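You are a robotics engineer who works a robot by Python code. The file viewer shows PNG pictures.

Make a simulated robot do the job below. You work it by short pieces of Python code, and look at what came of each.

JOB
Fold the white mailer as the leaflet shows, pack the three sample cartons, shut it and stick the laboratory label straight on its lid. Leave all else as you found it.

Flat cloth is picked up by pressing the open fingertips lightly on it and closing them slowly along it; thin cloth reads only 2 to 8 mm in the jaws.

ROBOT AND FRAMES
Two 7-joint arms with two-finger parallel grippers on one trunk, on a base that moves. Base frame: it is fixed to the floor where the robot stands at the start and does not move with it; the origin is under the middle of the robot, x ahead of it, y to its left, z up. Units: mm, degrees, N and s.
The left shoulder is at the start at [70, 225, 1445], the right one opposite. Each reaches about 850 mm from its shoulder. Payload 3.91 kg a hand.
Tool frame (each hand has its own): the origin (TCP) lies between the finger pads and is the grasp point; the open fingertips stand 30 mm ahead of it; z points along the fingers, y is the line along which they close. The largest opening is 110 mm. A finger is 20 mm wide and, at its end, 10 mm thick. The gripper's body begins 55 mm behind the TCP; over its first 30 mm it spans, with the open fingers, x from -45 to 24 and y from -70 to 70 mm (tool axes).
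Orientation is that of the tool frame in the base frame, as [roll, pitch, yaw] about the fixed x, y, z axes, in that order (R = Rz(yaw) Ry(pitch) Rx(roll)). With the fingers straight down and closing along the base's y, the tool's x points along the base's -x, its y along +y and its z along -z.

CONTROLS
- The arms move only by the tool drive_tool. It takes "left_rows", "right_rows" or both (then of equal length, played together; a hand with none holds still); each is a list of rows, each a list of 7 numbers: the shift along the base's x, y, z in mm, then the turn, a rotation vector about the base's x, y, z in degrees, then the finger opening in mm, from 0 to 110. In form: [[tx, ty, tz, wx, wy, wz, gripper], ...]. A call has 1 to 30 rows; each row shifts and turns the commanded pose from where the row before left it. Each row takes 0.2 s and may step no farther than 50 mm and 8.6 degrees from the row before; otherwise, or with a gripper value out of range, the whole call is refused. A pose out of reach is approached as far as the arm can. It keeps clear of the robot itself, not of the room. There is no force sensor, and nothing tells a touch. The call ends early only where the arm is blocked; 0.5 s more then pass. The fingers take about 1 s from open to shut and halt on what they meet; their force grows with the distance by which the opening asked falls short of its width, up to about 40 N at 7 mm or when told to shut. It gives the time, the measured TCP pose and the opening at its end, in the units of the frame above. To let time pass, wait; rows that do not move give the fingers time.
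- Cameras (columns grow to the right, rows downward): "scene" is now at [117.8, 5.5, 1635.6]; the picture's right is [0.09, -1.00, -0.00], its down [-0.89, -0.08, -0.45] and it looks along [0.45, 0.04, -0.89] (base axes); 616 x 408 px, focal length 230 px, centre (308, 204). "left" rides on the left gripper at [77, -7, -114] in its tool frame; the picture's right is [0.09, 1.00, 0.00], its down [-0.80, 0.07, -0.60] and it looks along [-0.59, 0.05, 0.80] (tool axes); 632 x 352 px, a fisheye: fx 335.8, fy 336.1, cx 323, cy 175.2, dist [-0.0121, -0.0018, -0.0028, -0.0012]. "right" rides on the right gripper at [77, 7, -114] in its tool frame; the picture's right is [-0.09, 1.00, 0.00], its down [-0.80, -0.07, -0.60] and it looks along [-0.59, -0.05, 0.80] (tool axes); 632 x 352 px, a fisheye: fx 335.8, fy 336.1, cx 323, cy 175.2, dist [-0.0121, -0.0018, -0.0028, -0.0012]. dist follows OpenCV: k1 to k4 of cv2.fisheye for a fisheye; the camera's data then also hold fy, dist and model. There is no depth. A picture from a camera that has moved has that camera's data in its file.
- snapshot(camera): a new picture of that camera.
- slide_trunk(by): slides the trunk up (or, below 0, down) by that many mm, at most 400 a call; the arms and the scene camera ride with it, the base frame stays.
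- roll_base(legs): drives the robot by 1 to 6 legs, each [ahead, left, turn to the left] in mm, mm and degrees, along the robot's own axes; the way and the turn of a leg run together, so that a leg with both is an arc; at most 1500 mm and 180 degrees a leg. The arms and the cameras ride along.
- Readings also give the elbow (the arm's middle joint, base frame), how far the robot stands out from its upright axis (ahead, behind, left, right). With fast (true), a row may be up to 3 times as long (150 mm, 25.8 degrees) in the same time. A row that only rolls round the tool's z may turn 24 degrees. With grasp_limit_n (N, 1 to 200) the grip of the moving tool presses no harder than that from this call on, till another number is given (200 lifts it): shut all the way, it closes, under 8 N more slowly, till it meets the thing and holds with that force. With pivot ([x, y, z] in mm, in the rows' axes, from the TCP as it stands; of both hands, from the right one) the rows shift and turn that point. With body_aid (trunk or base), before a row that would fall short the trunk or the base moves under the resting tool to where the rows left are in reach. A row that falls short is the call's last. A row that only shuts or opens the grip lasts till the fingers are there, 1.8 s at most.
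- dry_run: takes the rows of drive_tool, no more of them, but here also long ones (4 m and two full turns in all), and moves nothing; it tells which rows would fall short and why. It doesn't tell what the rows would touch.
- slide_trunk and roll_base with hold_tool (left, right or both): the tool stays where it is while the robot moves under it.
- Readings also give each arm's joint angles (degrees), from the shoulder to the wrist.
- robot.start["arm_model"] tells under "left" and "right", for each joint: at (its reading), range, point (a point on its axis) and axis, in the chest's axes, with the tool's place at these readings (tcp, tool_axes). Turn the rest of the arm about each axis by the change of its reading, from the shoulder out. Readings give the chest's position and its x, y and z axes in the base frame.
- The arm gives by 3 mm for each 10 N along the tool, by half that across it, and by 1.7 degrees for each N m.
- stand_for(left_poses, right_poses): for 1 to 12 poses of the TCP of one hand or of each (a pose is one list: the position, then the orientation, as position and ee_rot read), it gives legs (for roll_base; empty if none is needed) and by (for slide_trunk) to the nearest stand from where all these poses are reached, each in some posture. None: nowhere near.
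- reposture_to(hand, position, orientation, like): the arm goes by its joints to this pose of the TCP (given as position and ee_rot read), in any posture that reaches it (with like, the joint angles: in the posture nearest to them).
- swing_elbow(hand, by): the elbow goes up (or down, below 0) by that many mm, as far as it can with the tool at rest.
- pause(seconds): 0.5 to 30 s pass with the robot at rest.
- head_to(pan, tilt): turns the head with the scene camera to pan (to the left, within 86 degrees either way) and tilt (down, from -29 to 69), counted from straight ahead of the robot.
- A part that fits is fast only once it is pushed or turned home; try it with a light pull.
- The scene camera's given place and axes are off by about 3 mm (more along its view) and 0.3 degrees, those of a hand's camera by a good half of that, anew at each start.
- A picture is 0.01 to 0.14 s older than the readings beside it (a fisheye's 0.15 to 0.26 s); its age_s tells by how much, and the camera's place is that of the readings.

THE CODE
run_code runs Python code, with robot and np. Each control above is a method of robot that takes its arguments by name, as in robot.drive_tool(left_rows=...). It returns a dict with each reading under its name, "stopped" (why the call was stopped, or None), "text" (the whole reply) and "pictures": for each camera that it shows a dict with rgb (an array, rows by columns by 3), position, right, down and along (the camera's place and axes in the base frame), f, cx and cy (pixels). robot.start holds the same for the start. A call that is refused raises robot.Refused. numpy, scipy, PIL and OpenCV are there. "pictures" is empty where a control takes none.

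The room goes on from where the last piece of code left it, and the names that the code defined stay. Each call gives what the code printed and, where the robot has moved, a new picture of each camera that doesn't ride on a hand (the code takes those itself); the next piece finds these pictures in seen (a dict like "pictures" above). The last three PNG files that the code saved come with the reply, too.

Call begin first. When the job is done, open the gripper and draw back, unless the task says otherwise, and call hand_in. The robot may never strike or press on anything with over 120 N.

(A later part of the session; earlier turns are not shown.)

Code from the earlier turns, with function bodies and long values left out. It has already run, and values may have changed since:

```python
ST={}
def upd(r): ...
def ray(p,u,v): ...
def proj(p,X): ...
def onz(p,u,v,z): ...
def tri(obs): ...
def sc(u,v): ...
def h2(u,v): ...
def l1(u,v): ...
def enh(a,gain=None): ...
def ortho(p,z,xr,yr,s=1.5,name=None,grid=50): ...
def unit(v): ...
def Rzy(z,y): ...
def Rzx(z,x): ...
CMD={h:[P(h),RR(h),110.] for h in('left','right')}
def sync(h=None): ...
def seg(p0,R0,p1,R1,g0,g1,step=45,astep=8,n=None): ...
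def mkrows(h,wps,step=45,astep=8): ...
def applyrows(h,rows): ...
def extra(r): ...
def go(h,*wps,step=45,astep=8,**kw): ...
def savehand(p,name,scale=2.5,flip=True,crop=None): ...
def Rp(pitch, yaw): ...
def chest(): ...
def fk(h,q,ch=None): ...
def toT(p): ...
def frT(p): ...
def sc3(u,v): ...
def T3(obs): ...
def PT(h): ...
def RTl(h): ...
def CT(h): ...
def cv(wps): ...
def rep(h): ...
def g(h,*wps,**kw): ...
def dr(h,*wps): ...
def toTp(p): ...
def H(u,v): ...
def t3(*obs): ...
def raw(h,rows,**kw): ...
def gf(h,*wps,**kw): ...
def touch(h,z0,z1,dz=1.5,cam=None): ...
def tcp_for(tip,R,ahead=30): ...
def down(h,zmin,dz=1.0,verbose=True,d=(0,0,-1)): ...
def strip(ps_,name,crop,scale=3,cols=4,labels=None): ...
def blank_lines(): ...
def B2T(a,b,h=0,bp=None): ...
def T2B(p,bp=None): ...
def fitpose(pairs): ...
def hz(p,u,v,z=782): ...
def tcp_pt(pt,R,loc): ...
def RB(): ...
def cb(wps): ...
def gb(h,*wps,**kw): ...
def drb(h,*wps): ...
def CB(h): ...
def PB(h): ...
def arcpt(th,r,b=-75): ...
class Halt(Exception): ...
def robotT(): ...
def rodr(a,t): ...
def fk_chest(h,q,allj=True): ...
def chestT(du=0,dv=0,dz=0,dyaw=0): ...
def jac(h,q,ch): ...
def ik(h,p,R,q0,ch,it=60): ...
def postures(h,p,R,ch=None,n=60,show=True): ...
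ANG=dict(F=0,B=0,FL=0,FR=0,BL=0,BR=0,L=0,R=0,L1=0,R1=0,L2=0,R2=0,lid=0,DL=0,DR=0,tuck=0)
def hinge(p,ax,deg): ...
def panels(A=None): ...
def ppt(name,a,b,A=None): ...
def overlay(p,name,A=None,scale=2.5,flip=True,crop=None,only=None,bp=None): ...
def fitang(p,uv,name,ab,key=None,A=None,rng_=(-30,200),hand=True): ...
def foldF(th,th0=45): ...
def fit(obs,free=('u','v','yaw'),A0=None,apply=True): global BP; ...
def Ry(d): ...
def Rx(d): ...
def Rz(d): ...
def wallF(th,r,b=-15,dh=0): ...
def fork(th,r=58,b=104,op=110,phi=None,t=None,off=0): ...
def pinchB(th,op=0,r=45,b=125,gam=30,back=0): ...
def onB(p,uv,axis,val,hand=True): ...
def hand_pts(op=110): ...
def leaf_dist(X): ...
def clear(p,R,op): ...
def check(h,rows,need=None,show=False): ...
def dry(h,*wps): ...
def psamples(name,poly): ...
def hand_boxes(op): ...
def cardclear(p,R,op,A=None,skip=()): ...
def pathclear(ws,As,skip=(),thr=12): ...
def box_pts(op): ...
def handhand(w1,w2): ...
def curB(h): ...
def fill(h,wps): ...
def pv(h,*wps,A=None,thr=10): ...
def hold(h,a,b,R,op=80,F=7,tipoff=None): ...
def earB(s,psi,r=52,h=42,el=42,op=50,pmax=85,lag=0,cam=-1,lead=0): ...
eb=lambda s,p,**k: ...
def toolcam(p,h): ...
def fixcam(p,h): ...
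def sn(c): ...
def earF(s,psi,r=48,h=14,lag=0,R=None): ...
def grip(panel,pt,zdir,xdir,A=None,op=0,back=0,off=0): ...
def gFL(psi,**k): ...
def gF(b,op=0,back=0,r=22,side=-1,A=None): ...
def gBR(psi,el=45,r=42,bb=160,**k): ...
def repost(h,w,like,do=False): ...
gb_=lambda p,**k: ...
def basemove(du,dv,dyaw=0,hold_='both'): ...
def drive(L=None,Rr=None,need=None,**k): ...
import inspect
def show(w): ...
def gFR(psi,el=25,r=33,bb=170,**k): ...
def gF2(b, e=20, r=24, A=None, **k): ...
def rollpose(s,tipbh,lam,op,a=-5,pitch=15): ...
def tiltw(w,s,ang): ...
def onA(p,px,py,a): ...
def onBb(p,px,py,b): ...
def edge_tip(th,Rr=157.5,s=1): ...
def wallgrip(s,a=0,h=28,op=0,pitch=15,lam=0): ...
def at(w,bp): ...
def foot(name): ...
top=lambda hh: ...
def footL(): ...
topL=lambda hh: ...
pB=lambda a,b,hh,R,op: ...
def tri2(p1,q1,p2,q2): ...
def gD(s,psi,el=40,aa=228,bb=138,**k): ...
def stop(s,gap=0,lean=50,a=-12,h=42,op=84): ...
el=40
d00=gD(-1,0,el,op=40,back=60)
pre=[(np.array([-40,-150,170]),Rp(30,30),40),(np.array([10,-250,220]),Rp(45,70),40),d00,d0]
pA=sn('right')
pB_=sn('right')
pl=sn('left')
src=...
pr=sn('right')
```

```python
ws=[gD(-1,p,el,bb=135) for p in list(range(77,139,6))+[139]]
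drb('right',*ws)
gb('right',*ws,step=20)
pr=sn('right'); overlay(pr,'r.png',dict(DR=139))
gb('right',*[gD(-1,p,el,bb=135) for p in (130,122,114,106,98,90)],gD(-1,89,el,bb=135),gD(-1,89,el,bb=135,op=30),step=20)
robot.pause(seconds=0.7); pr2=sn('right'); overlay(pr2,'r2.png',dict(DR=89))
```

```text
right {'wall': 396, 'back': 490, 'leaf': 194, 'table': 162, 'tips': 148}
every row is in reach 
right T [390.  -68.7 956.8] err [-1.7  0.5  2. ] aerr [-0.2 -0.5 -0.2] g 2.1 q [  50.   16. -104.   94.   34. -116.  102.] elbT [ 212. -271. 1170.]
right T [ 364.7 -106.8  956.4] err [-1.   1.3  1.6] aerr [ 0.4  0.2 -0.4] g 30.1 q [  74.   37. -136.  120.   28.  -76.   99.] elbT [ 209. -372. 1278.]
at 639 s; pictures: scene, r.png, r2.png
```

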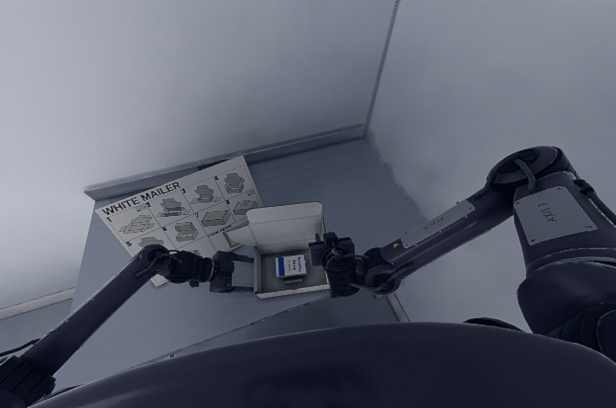

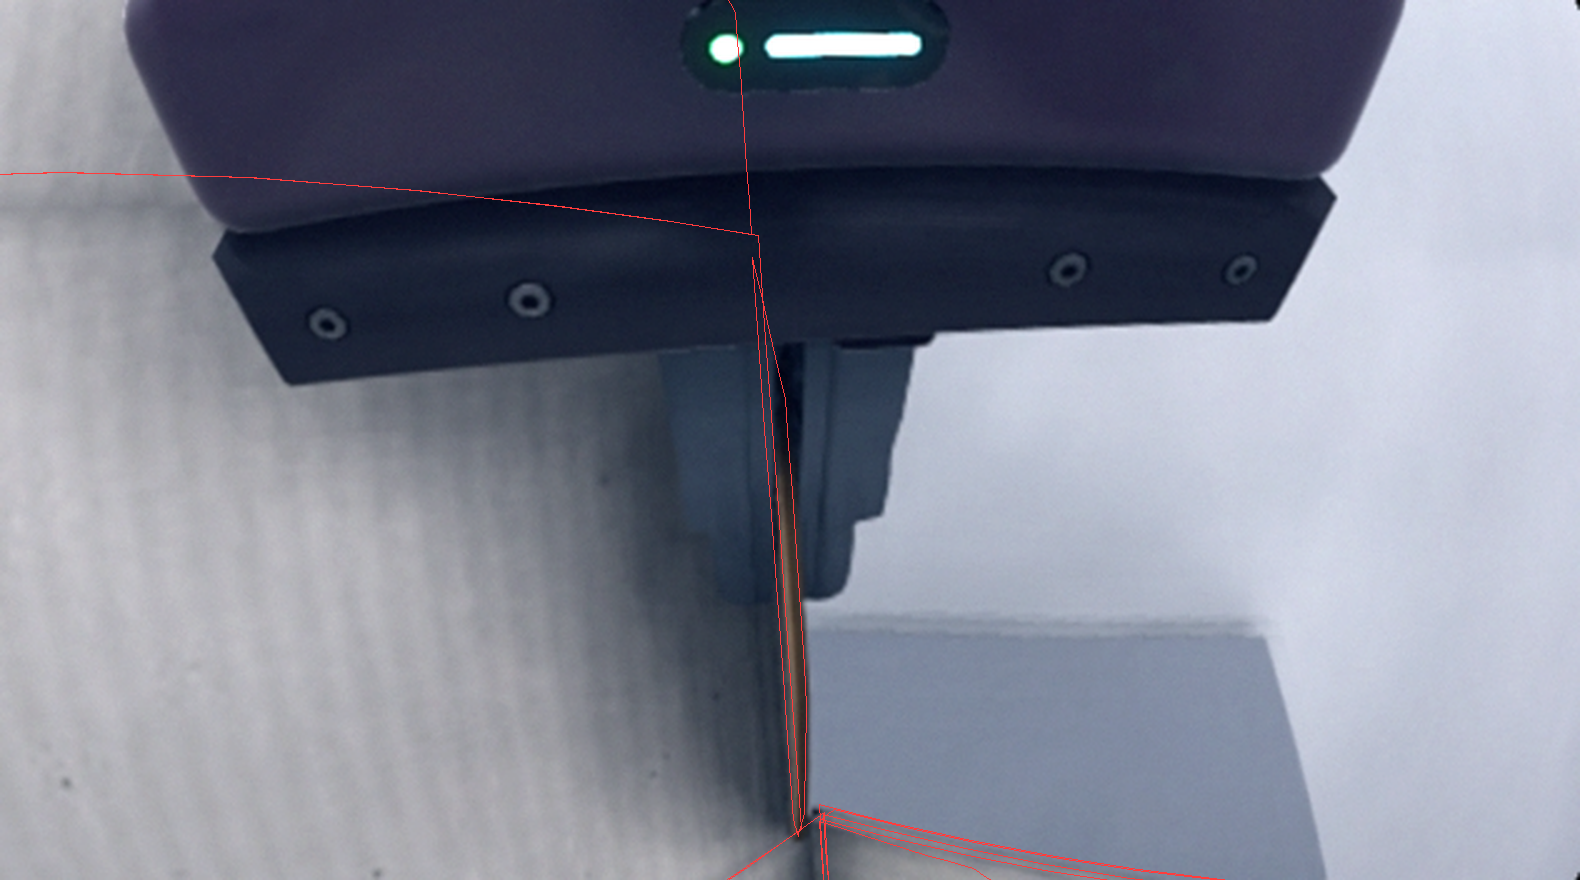

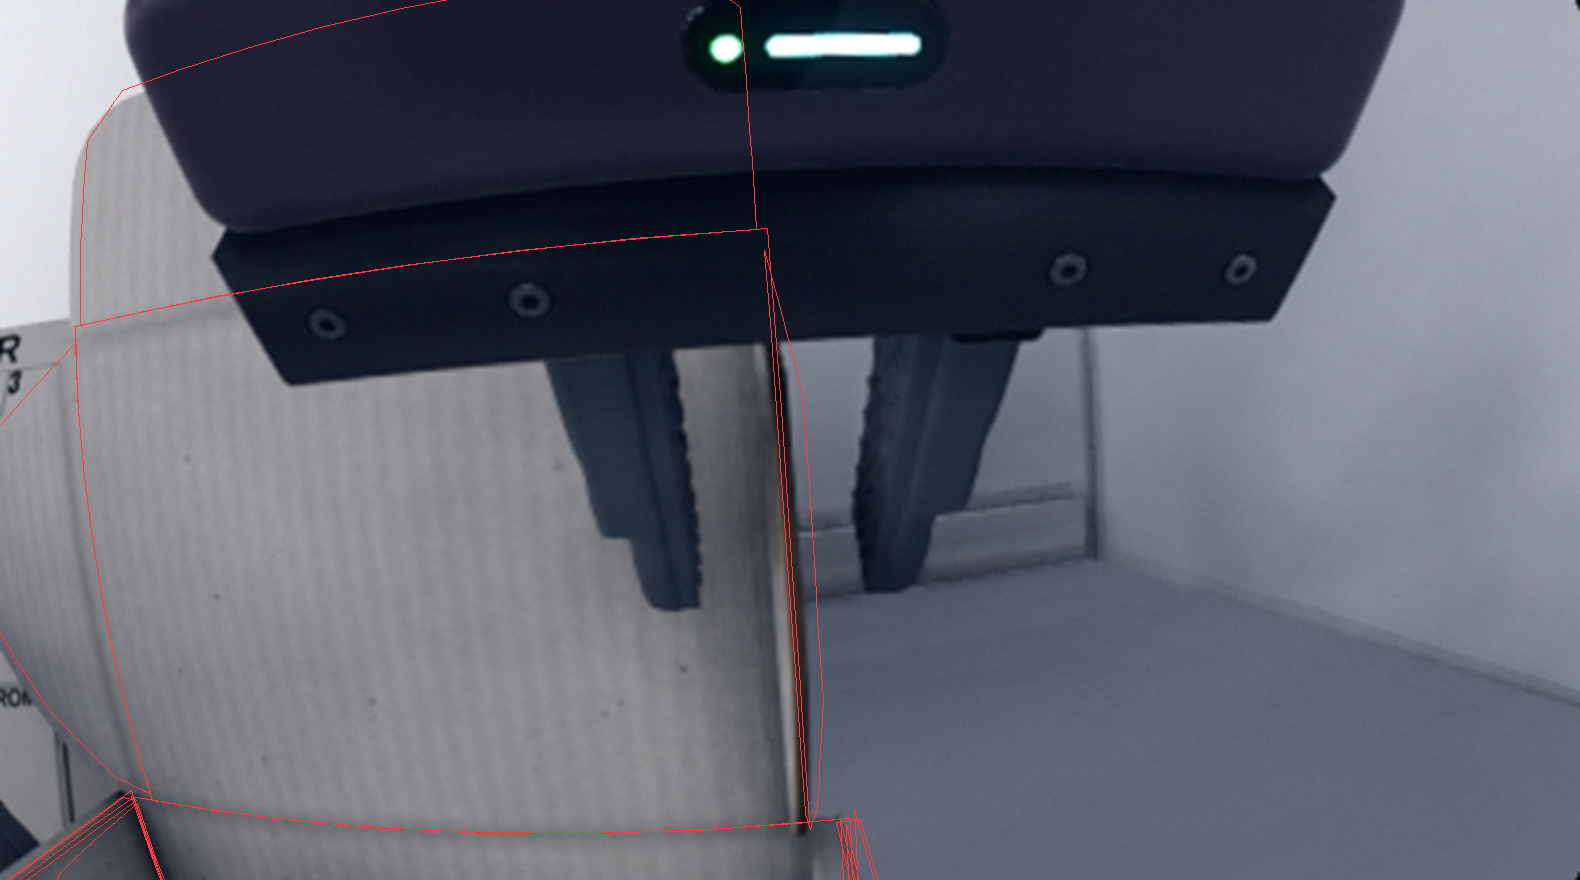

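```python
ANG['DR']=90.5; BP=[365,-1,-10]
r1=gD(-1,89,el,bb=135,op=30,back=55)
rw=[r1,(np.array([-30,-200,170]),Rp(45,45),60),stop(-1,gap=50,h=70),stop(-1,gap=12)]
pv('right',*rw)
l0=gD(1,0,el,bb=135,op=40); l00=gD(1,0,el,bb=135,op=40,back=60)
lw=[stop(1,gap=60,h=70),(np.array([10,250,200]),Rp(50,-90),40),l00,l0]
pv('left',*lw); drb('left',*lw,*[gD(1,p,el,bb=135) for p in range(0,140,17)])
ws=[gD(1,p,el,bb=135) for p in range(0,140,6)]; pathclear(ws,[dict(DL=p) for p in range(0,140,6)],thr=20); print(min(round(handhand(w,stop(-1))) for w in ws))
```

```text
{('f+', 'DR'): (9, 4)}
hand-hand 208
right {'wall': 202, 'back': 527, 'leaf': 229, 'table': 44, 'tips': 30}
right hand would fall short: row 2, 3, 4, 5, 6, 7, 8 (row 2: joint 3 at its end (1 is at the shoulder); short by 22.0 mm and 9.0 degrees; another posture of the arm reaches the last pose; with body_aid the robot looks for a place from which the rows are in reach) 
{}
hand-hand 184
left {'wall': 699, 'back': 374, 'leaf': 54, 'table': 58, 'tips': 44}
every row is in reach 
left {'wall': 512, 'back': 374, 'leaf': 54, 'table': 58, 'tips': 44}
left hand would fall short: row 14 (row 14: the arm would meet the other arm; short by 5.0 mm and 5.0 degrees; no clear posture reaches the last pose from here; it does with the base -100.0 mm ahead and 0.0 to the left; it does with the tool turned by [-6.0, -7.0, -12.0] degrees about the base axes; with body_aid the robot looks for a place from which the rows are in reach) 
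{('f+', 'DL'): (-1, 23), ('f-', 'DL'): (-1, 23), ('f-', 'lid'): (9, 23), ('f+', 'lid'): (17, 23), ('body', 'lid'): (2, 23), ('body', 'tuck'): (2, 23)}
99
at 639 s; pictures: scene
```

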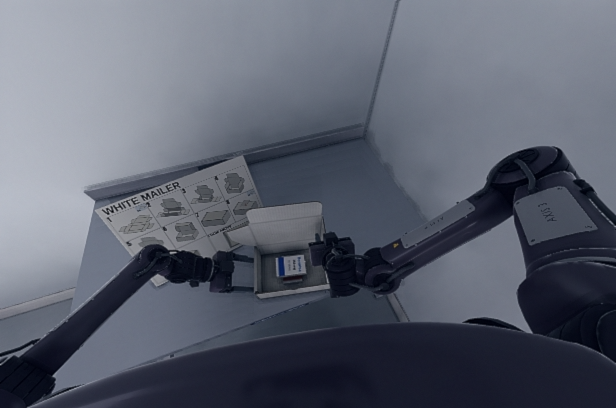

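```python
r=upd(robot.swing_elbow(hand='right',by=-110)); print(extra(r)); rep('right')
pv('right',*rw)
```

```text
[]
right T [ 364.4 -107.2  956.7] err [-1.3  1.   1.9] aerr [ 0.3  0.4 -0.1] g 30.1 q [  39.   43. -106.  118.   61.  -65.   43.] elbT [ 111. -382. 1176.]
{('f+', 'DR'): (9, 4)}
hand-hand 208
right {'wall': 202, 'back': 527, 'leaf': 229, 'table': 44, 'tips': 30}
every row is in reach
at 640 s; pictures: scene
```

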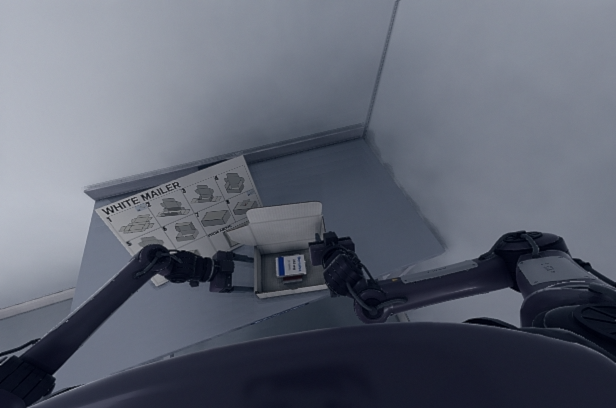

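```python
gb('right',rw[0],step=20); gb('right',*rw[1:])
gb('left',*lw[:3]); robot.pause(seconds=0.5)
pr=sn('right'); overlay(pr,'r.png'); pl=sn('left'); overlay(pl,'l.png')
drb('left',l0,*[gD(1,p,el,bb=135) for p in range(0,140,17)],gD(1,139,el,bb=135))
```

```text
right T [321.2 -98.7 992.3] err [-3.   1.2  2.2] aerr [ 0.4  0.3 -0. ] g 30.1 q [ 16.  38. -89. 126.  84. -57.   5.] elbT [  42. -349. 1121.]
right T [ 323.3 -155.2  836.8] err [-2.3 -0.3  0.2] aerr [-0.2  0.5  0.1] g 84.3 q [ 39.  54. -85.  84. -32.  24.  20.] elbT [  84. -420. 1213.]
left T [479.8 188.3 992.7] err [ 5.8  1.4 -0.7] aerr [-0.  -0.1 -0. ] g 39.8 q [ 35.  54. -42.  83. -73.  20.  13.] elbT [ 239.  485. 1215.]
left {'wall': 503, 'back': 378, 'leaf': 54, 'table': 162, 'tips': 148}
every row is in reach
at 649 s; pictures: scene, r.png, l.png
```

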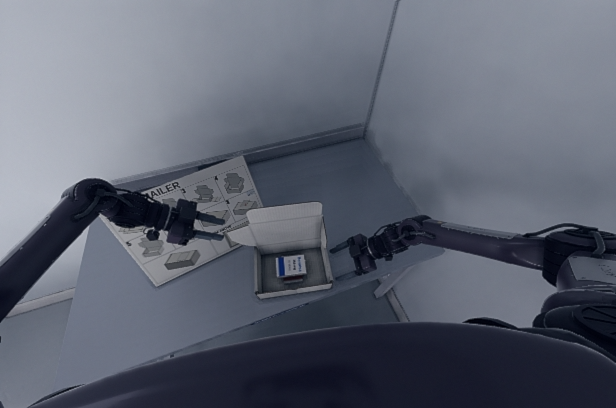

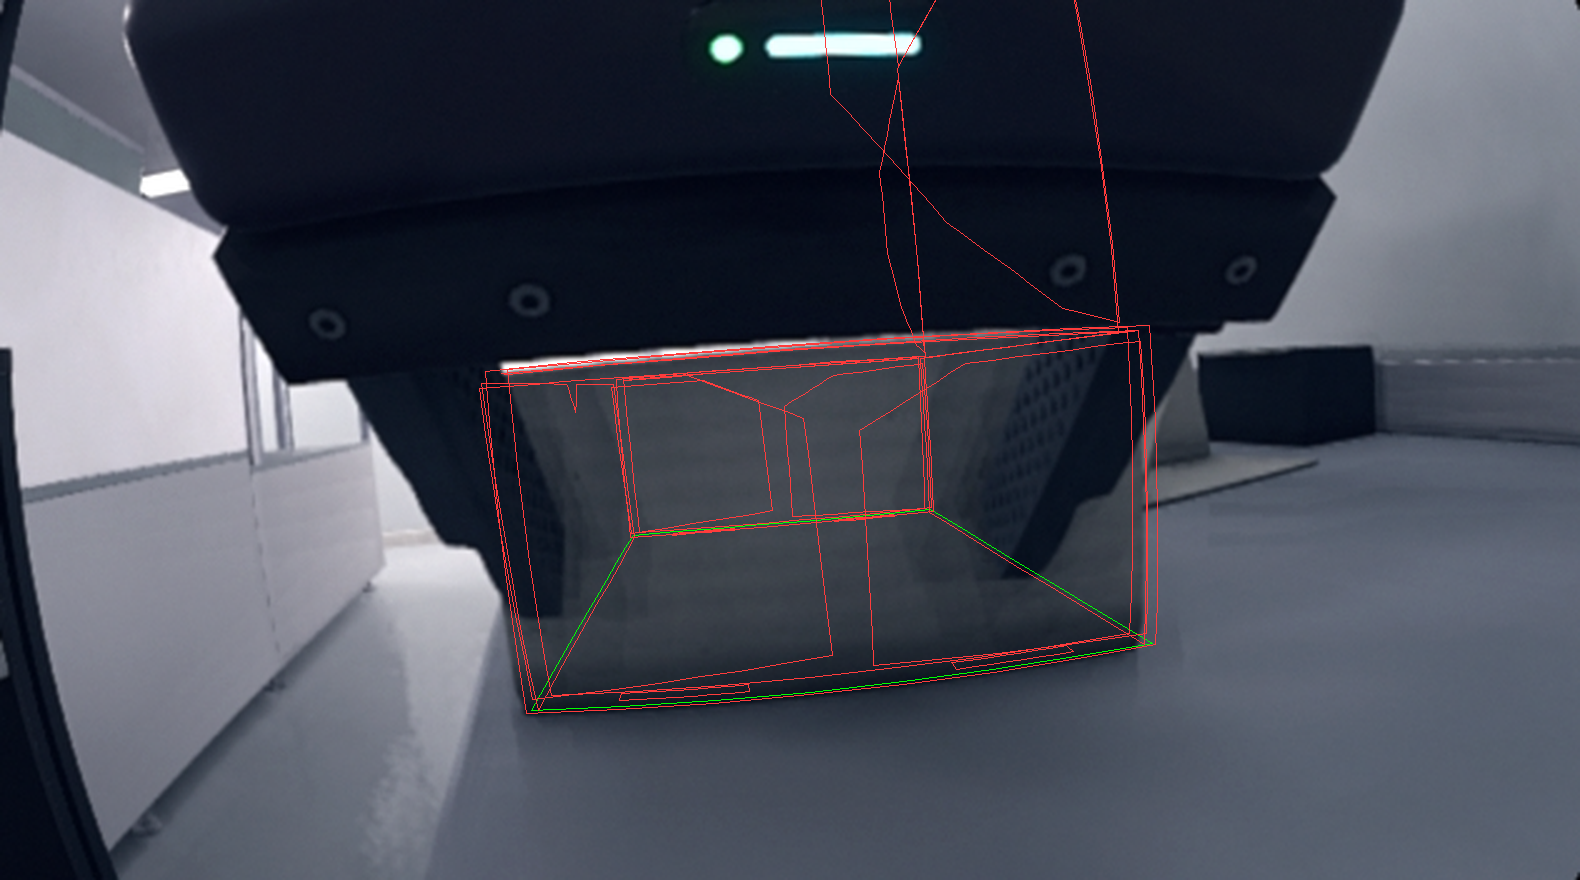

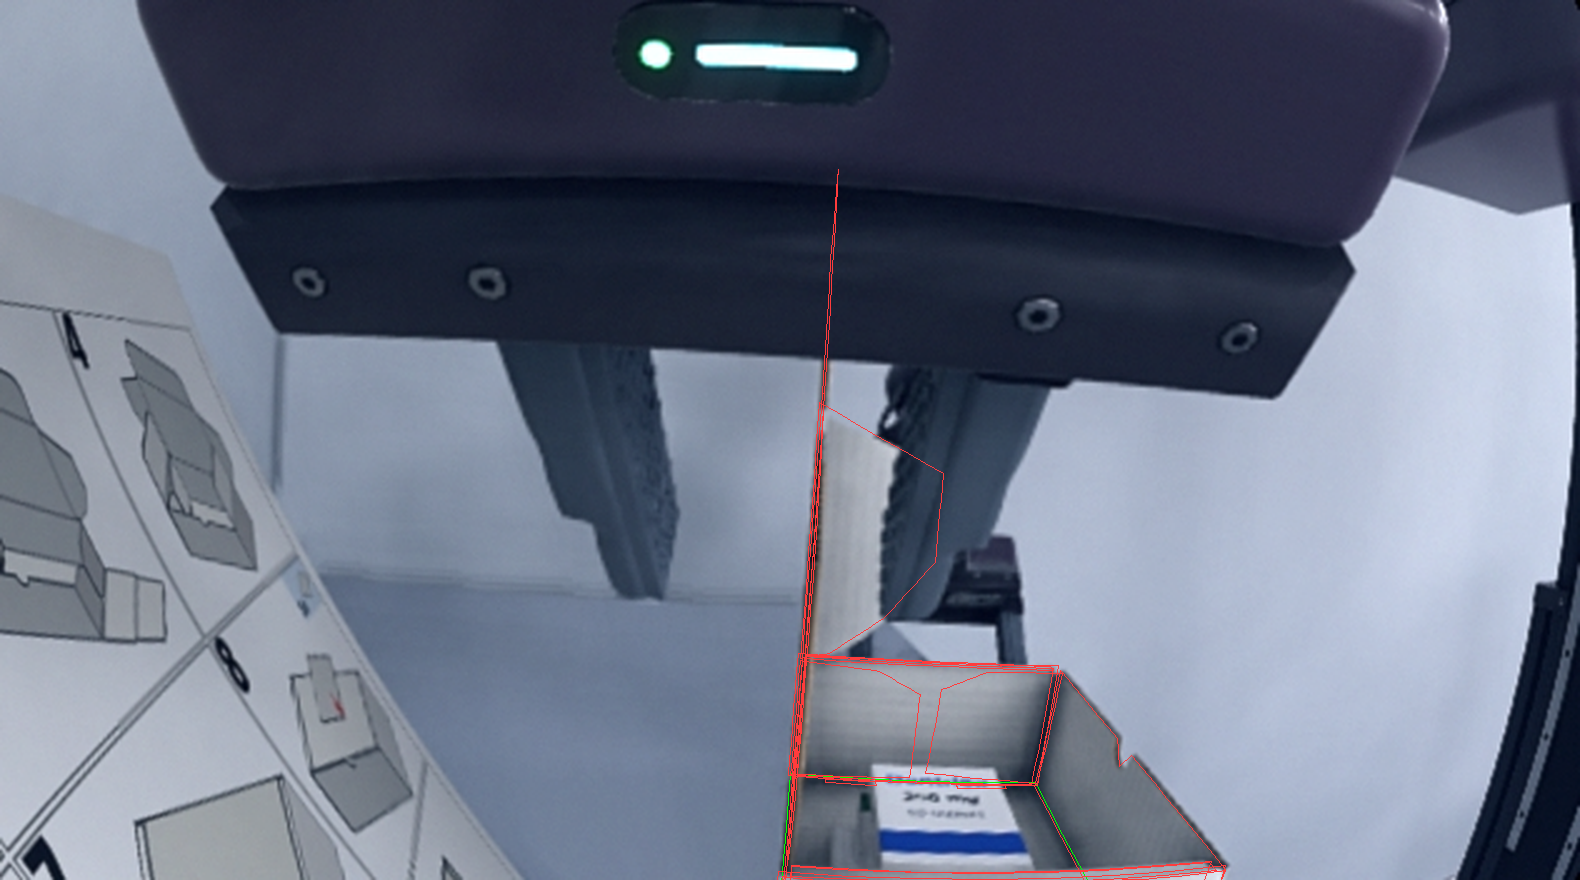

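```python
def bias(h,dT):
    p,R,g_=CMD[h]; CMD[h]=(p+(frT(np.array(dT,float))-frT(np.zeros(3))),R,g_)
bias('left',[4,1.3,-0.8]); bias('right',[-2,0.3,1.2]); rep('left'); rep('right')
BP=[364,-1,-10]
gb('right',stop(-1,gap=0),step=4)
gb('left',gD(1,0,el,bb=135,op=40),step=20)
gb('left',gD(1,0,el,bb=135,op=0))
gb('left',*[gD(1,p,el,bb=135) for p in range(7,71,7)],step=20)
robot.pause(seconds=0.5); pl=sn('left'); overlay(pl,'l.png',dict(DL=70))
ws=[gD(1,p,el,bb=135) for p in list(range(77,139,6))+[139]]; drb('left',*ws)
```

```text
left T [479.8 188.3 992.7] err [1.8 0.1 0.1] aerr [-0.  -0.1 -0. ] g 39.8 q [ 35.  54. -42.  83. -73.  20.  13.] elbT [ 239.  485. 1215.]
right T [ 323.2 -154.8  836.8] err [-0.4 -0.2 -1. ] aerr [-0.2  0.5  0.1] g 84.3 q [ 39.  55. -85.  84. -32.  24.  20.] elbT [  82. -420. 1212.]
Traceback (most recent call last):
  File "code7", line 58, in go
    return drive(L=rows,**kw) if h=='left' else drive(Rr=rows,**kw)
                                                ~~~~~^^^^^^^^^^^^^^
  File "code93", line 5, in drive
    try: return _drive(L=L,Rr=Rr,**k)
                ~~~~~~^^^^^^^^^^^^^^^
  File "code39", line 26, in drive
    if Rr: applyrows('right',Rr[i:i+k])
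           ~~~~~~~~~^^^^^^^^^^^^^^^^^^^
  File "code7", line 27, in applyrows
    CMD[h][0]=CMD[h][0]+np.array(r[:3]); CMD[h][1]=Rot.from_rotvec(r[3:6],degrees=True)*CMD[h][1]; CMD[h][2]=r[6]
    ~~~~~~^^^
TypeError: 'tuple' object does not support item assignment
at 650 s; pictures: scene
```

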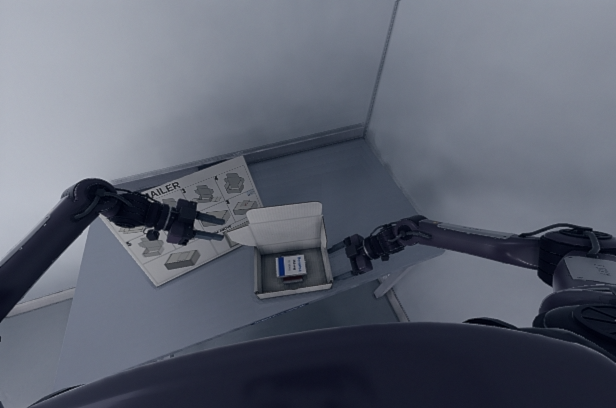

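```python
def bias(h,dT): CMD[h][0]=CMD[h][0]+(frT(np.array(dT,float))-frT(np.zeros(3)))
CMD['left']=list(CMD['left']); t=cv(cb([stop(-1,gap=0)]))[0]; CMD['right']=[np.array(t[0]),t[1],t[2]]
upd(robot.pause(seconds=0.5)); rep('left'); rep('right')
gb('left',gD(1,0,el,bb=135,op=40),step=20)
gb('left',gD(1,0,el,bb=135,op=0))
gb('left',*[gD(1,p,el,bb=135) for p in range(7,71,7)],step=20)
robot.pause(seconds=0.5); pl=sn('left'); overlay(pl,'l.png',dict(DL=70))
ws=[gD(1,p,el,bb=135) for p in list(range(77,139,6))+[139]]; drb('left',*ws)
```

```text
left T [480.  188.5 992.7] err [1.9 0.3 0.1] aerr [-0.1 -0.1  0.2] g 39.8 q [ 35.  54. -42.  83. -73.  20.  13.] elbT [ 242.  484. 1212.]
right T [ 325.8 -142.8  836.7] err [-1.   0.3  0.1] aerr [-0.2  0.5  0. ] g 84.3 q [ 39.  54. -85.  85. -32.  23.  20.] elbT [  85. -412. 1209.]
left T [464.1 142.  955.4] err [-1.   0.4  0.6] aerr [-0.1 -0.1  0.2] g 39.8 q [ 32.  48. -44.  83. -68.  15.  14.] elbT [ 243.  464. 1187.]
left T [464.3 142.1 955.7] err [-0.8  0.6  0.9] aerr [-0.1 -0.   0.2] g 1.9 q [ 32.  48. -44.  83. -68.  15.  14.] elbT [ 243.  464. 1187.]
left T [409.2 116.1 955.9] err [2.  1.1 1.1] aerr [-0.  -0.3  0.6] g 1.9 q [-15.  44. -37. 123.  10. -40.  31.] elbT [  73.  482. 1140.]
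left {'wall': 503, 'back': 489, 'leaf': 153, 'table': 162, 'tips': 148}
every row is in reach
at 656 s; pictures: scene, l.png
```

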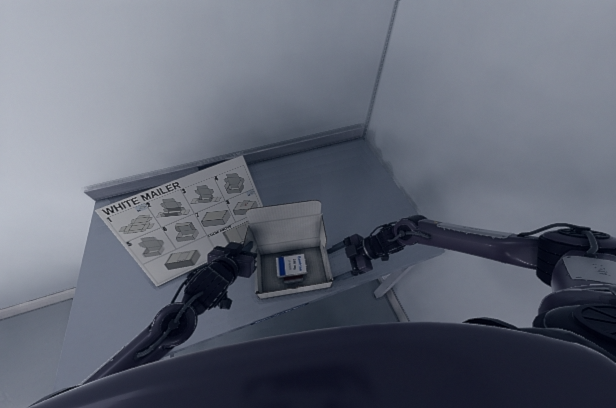

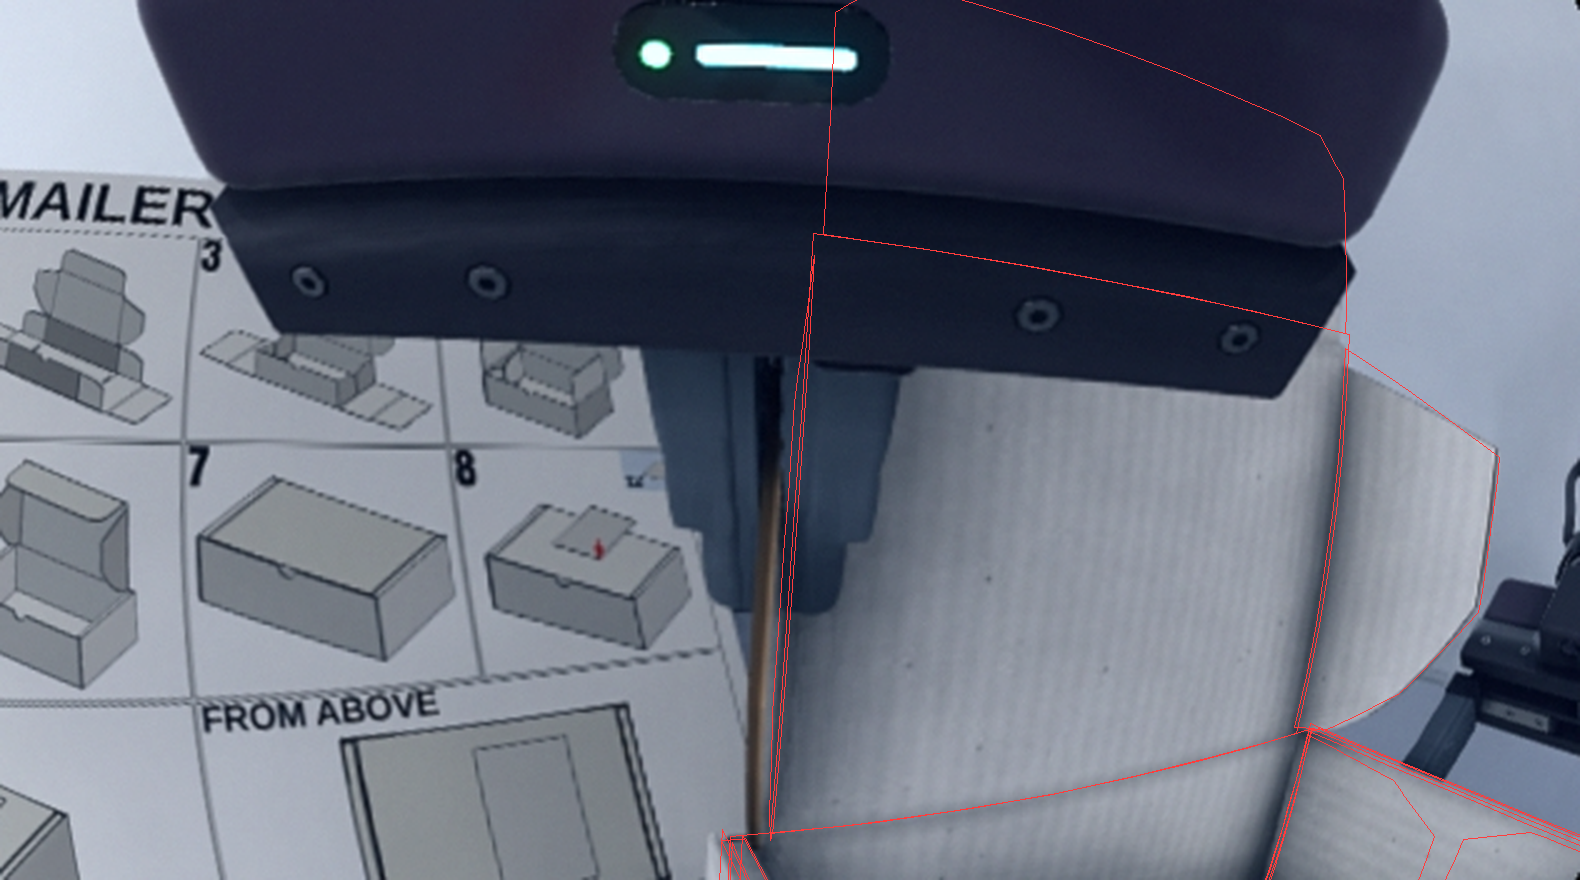

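```python
gb('left',*ws,step=20)
gb('left',*[gD(1,p,el,bb=135) for p in (130,122,114,106,98,90)],gD(1,89,el,bb=135),gD(1,89,el,bb=135,op=30),step=20)
robot.pause(seconds=0.7); pl2=sn('left'); overlay(pl2,'l2.png',dict(DL=89))
r=upd(robot.swing_elbow(hand='left',by=-110)) if ST['left_elbow'][2]>1240 else None; rep('left')
```

```text
left T [412.4  53.  956.9] err [0.6 0.6 2.1] aerr [ 0.6 -0.7  0.1] g 1.9 q [  51.   16. -105.   94.   34. -116.  102.] elbT [ 314.  298. 1170.]
left T [399.7  97.6 956.8] err [-1.1 -0.3  2. ] aerr [ 0.3 -0.   0.2] g 29.9 q [  75.   36. -138.  120.   28.  -76.   99.] elbT [ 346.  400. 1283.]
left T [400.3  97.6 955.8] err [-0.5 -0.3  1. ] aerr [ 0.3 -0.   0.2] g 29.9 q [  40.   43. -108.  117.   62.  -65.   43.] elbT [ 258.  438. 1182.]
at 666 s; pictures: scene, l2.png
```

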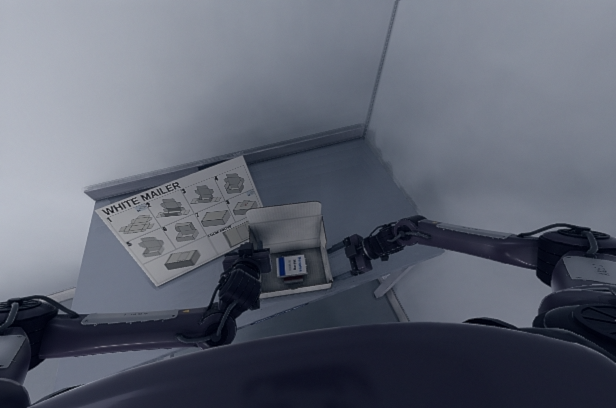

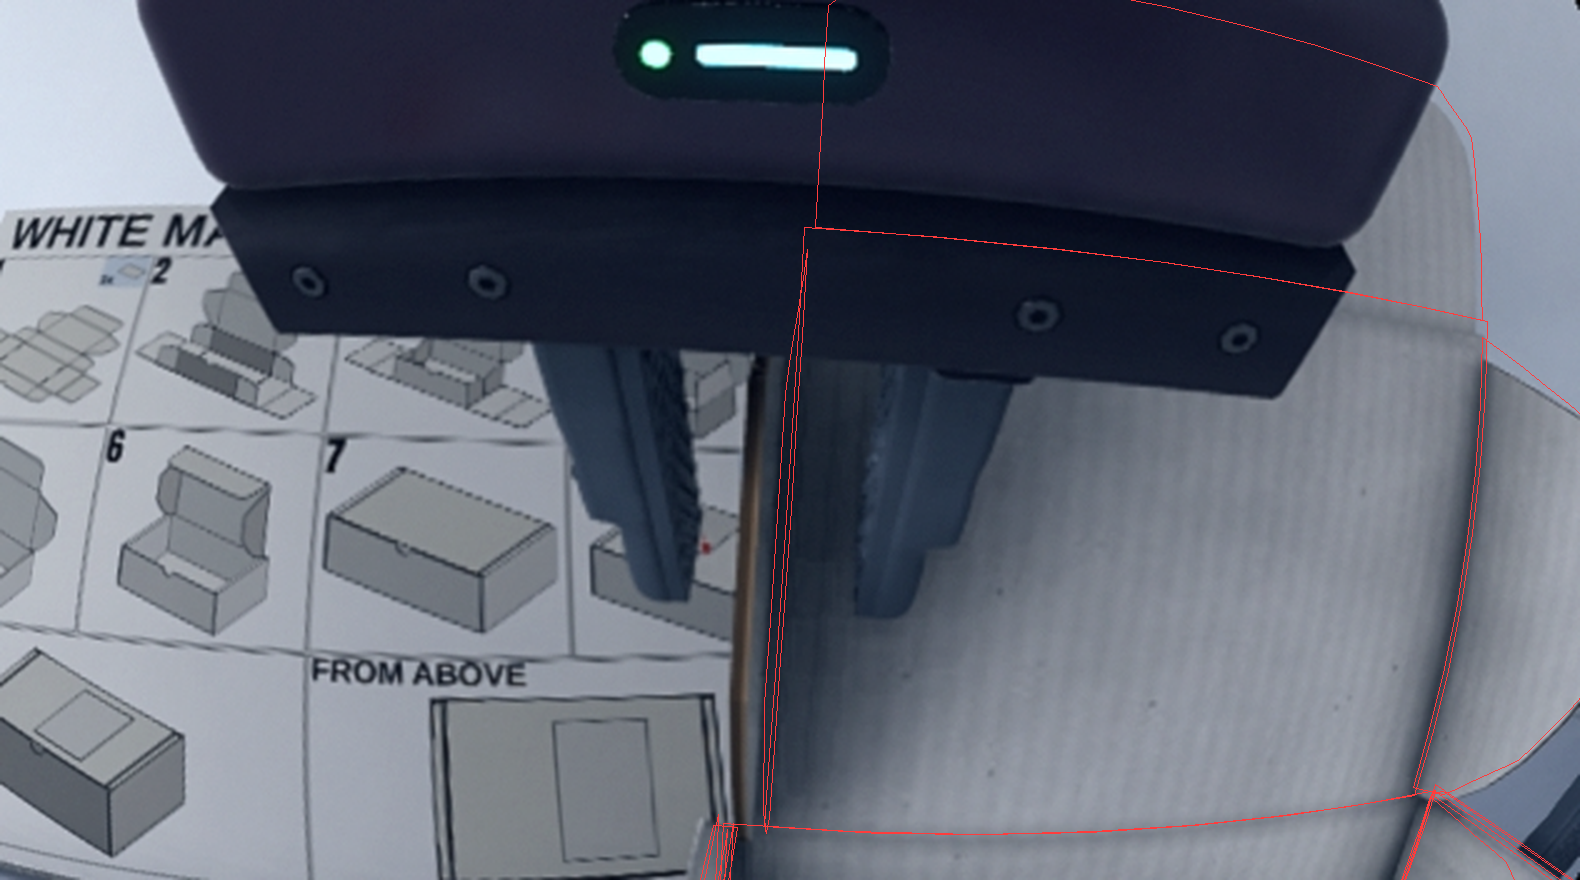

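```python
ANG['DL']=89; BP=[364,0.5,-10]
def gT(phi,gam=45,r=36,bb=42,lid=0,**k):
    e=np.radians(gam); return grip('tuck',(299+r,bb),[-np.cos(e),-np.sin(e),0],[-np.sin(e),np.cos(e),0],dict(tuck=phi,lid=lid),**k)
def toppress(s,dh=0,lean=28,op=100,a=0):
    R=Rp(lean,-90*s); return (tcp_pt(np.array([a,s*116,78.5+dh],float),R,[-1,0,30]),R,op)
hp=toppress(-1)
As=[dict(lid=l,tuck=t) for l in range(0,91,6) for t in (70,105)]
pathclear([hp]*len(As),As,thr=15)
pv('right',stop(-1,gap=30,h=80),toppress(-1,25),toppress(-1,3))
l1=gD(1,89,el,bb=135,op=30,back=55)
for gam in (35,45,55):
    print('gam',gam)
    t0=gT(0,gam,op=40); t00=gT(0,gam,op=40,back=65)
    lw=[l1,(np.array([-30,150,290]),Rp(45,-45),40),t00,t0]
    pv('left',*lw); drb('left',*lw,*[gT(p,gam) for p in range(0,106,15)])
    ps_=list(range(0,106,7)); ws=[gT(p,gam) for p in ps_]; pathclear(ws,[dict(tuck=p) for p in ps_],thr=20); print(min(round(handhand(w,hp)) for w in ws))
```

```text
{('f-', 'B'): (14, 31), ('f-', 'lid'): (2, 25), ('f+', 'FR'): (5, 31), ('f-', 'BR'): (5, 0), ('f+', 'R'): (0, 0), ('f-', 'R'): (0, 0), ('f+', 'R1'): (0, 31), ('f-', 'R1'): (0, 31), ('f+', 'R2'): (3, 0), ('f-', 'R2'): (3, 0), ('f-', 'DR'): (4, 23), ('body', 'DR'): (12, 15), ('body', 'tuck'): (13, 15), ('body', 'lid'): (10, 15), ('f+', 'DR'): (4, 22), ('f+', 'tuck'): (9, 25), ('f+', 'lid'): (5, 29)}
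{('f-', 'DR'): (4, 6), ('f+', 'FR'): (7, 8), ('f-', 'BR'): (8, 8), ('f+', 'R'): (3, 8), ('f-', 'R'): (3, 8), ('f+', 'R1'): (3, 8), ('f-', 'R1'): (3, 8), ('f+', 'R2'): (6, 8), ('f-', 'R2'): (6, 8)}
hand-hand 149
right {'wall': 223, 'back': 512, 'leaf': 214, 'table': 63, 'tips': 49}
every row is in reach 
gam 35
{('f+', 'tuck'): (9, 13)}
hand-hand 209
left {'wall': 607, 'back': 397, 'leaf': 160, 'table': 210, 'tips': 166}
every row is in reach 
left {'wall': 607, 'back': 397, 'leaf': 160, 'table': 113, 'tips': 166}
every row is in reach 
{('f+', 'tuck'): (-1, 15), ('f-', 'tuck'): (-1, 15), ('body', 'DL'): (4, 15), ('f-', 'DL'): (16, 15)}
152
gam 45
{('f+', 'tuck'): (8, 13)}
hand-hand 209
left {'wall': 608, 'back': 392, 'leaf': 147, 'table': 210, 'tips': 166}
every row is in reach 
left {'wall': 608, 'back': 392, 'leaf': 147, 'table': 116, 'tips': 166}
every row is in reach 
{('f+', 'tuck'): (-1, 15), ('f-', 'tuck'): (-1, 15), ('body', 'DL'): (2, 15), ('f-', 'DL'): (4, 15), ('f+', 'DL'): (15, 15)}
153
gam 55
{('f+', 'tuck'): (7, 13)}
hand-hand 209
left {'wall': 609, 'back': 389, 'leaf': 133, 'table': 210, 'tips': 166}
every row is in reach 
left {'wall': 609, 'back': 389, 'leaf': 133, 'table': 119, 'tips': 166}
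every row is in reach 
{('f+', 'tuck'): (-1, 15), ('f-', 'tuck'): (-1, 15), ('body', 'DL'): (2, 15), ('f-', 'DL'): (-2, 15), ('f+', 'DL'): (8, 15)}
154
at 666 s; pictures: scene
```

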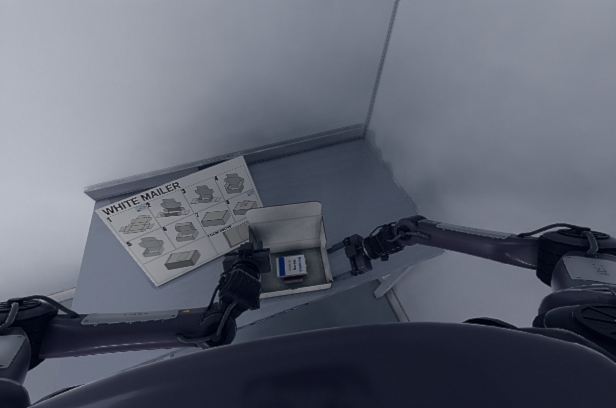

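```python
def toppress(s,dh=0,lean=28,op=100,a=0):
    R=Rp(lean,-90*s); return (tcp_pt(np.array([a,s*116,78.5+dh],float),R,[-2.5,0,30]),R,op)
kT=dict(gam=33,r=44,bb=25)
ps_=list(range(0,106,7)); ws=[gT(p,**kT) for p in ps_]; pathclear(ws,[dict(tuck=p) for p in ps_],thr=25)
t0=gT(0,op=40,**kT); t00=gT(0,op=40,back=60,**kT)
lw=[l1,(np.array([-30,150,290]),Rp(45,-45),40),(t00[0]+[-20,20,5],t00[1],40),t00]
pv('left',*lw,t0); drb('left',*lw,t0,*[gT(p,**kT) for p in range(0,106,15)])
gb('left',l1,step=20); gb('left',*lw[1:])
gb('right',stop(-1,gap=30,h=80),toppress(-1,30))
robot.pause(seconds=0.5); pr=sn('right'); overlay(pr,'r.png'); savehand(pr,'r2.png'); pl=sn('left'); overlay(pl,'l.png')
```

```text
{('f+', 'tuck'): (-1, 15), ('f-', 'tuck'): (-1, 15), ('body', 'DL'): (14, 15)}
{}
hand-hand 209
left {'wall': 590, 'back': 401, 'leaf': 171, 'table': 210, 'tips': 166}
every row is in reach 
left {'wall': 590, 'back': 401, 'leaf': 171, 'table': 110, 'tips': 166}
every row is in reach 
left T [358.5 108.  990.6] err [-0.9  0.6  0.5] aerr [ 0.1 -0.1  0.2] g 29.9 q [ 18.  40. -91. 126.  84. -57.   7.] elbT [ 186.  437. 1131.]
left T [ 449.4   59.6 1130.3] err [-1.1 -0.8  4.3] aerr [-0. -0. -0.] g 40.0 q [ 74.  48. -70. 106. -73.  10.  58.] elbT [ 323.  446. 1310.]
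right T [ 342.6 -128.2  915.3] err [ 1.6  1.5 -1.5] aerr [-0.5  0.5 -0.3] g 100.1 q [ 52.  55. -83. 104. -51.  -6.  39.] elbT [ 110. -426. 1247.]
at 673 s; pictures: scene, r.png, r2.png, l.png
```

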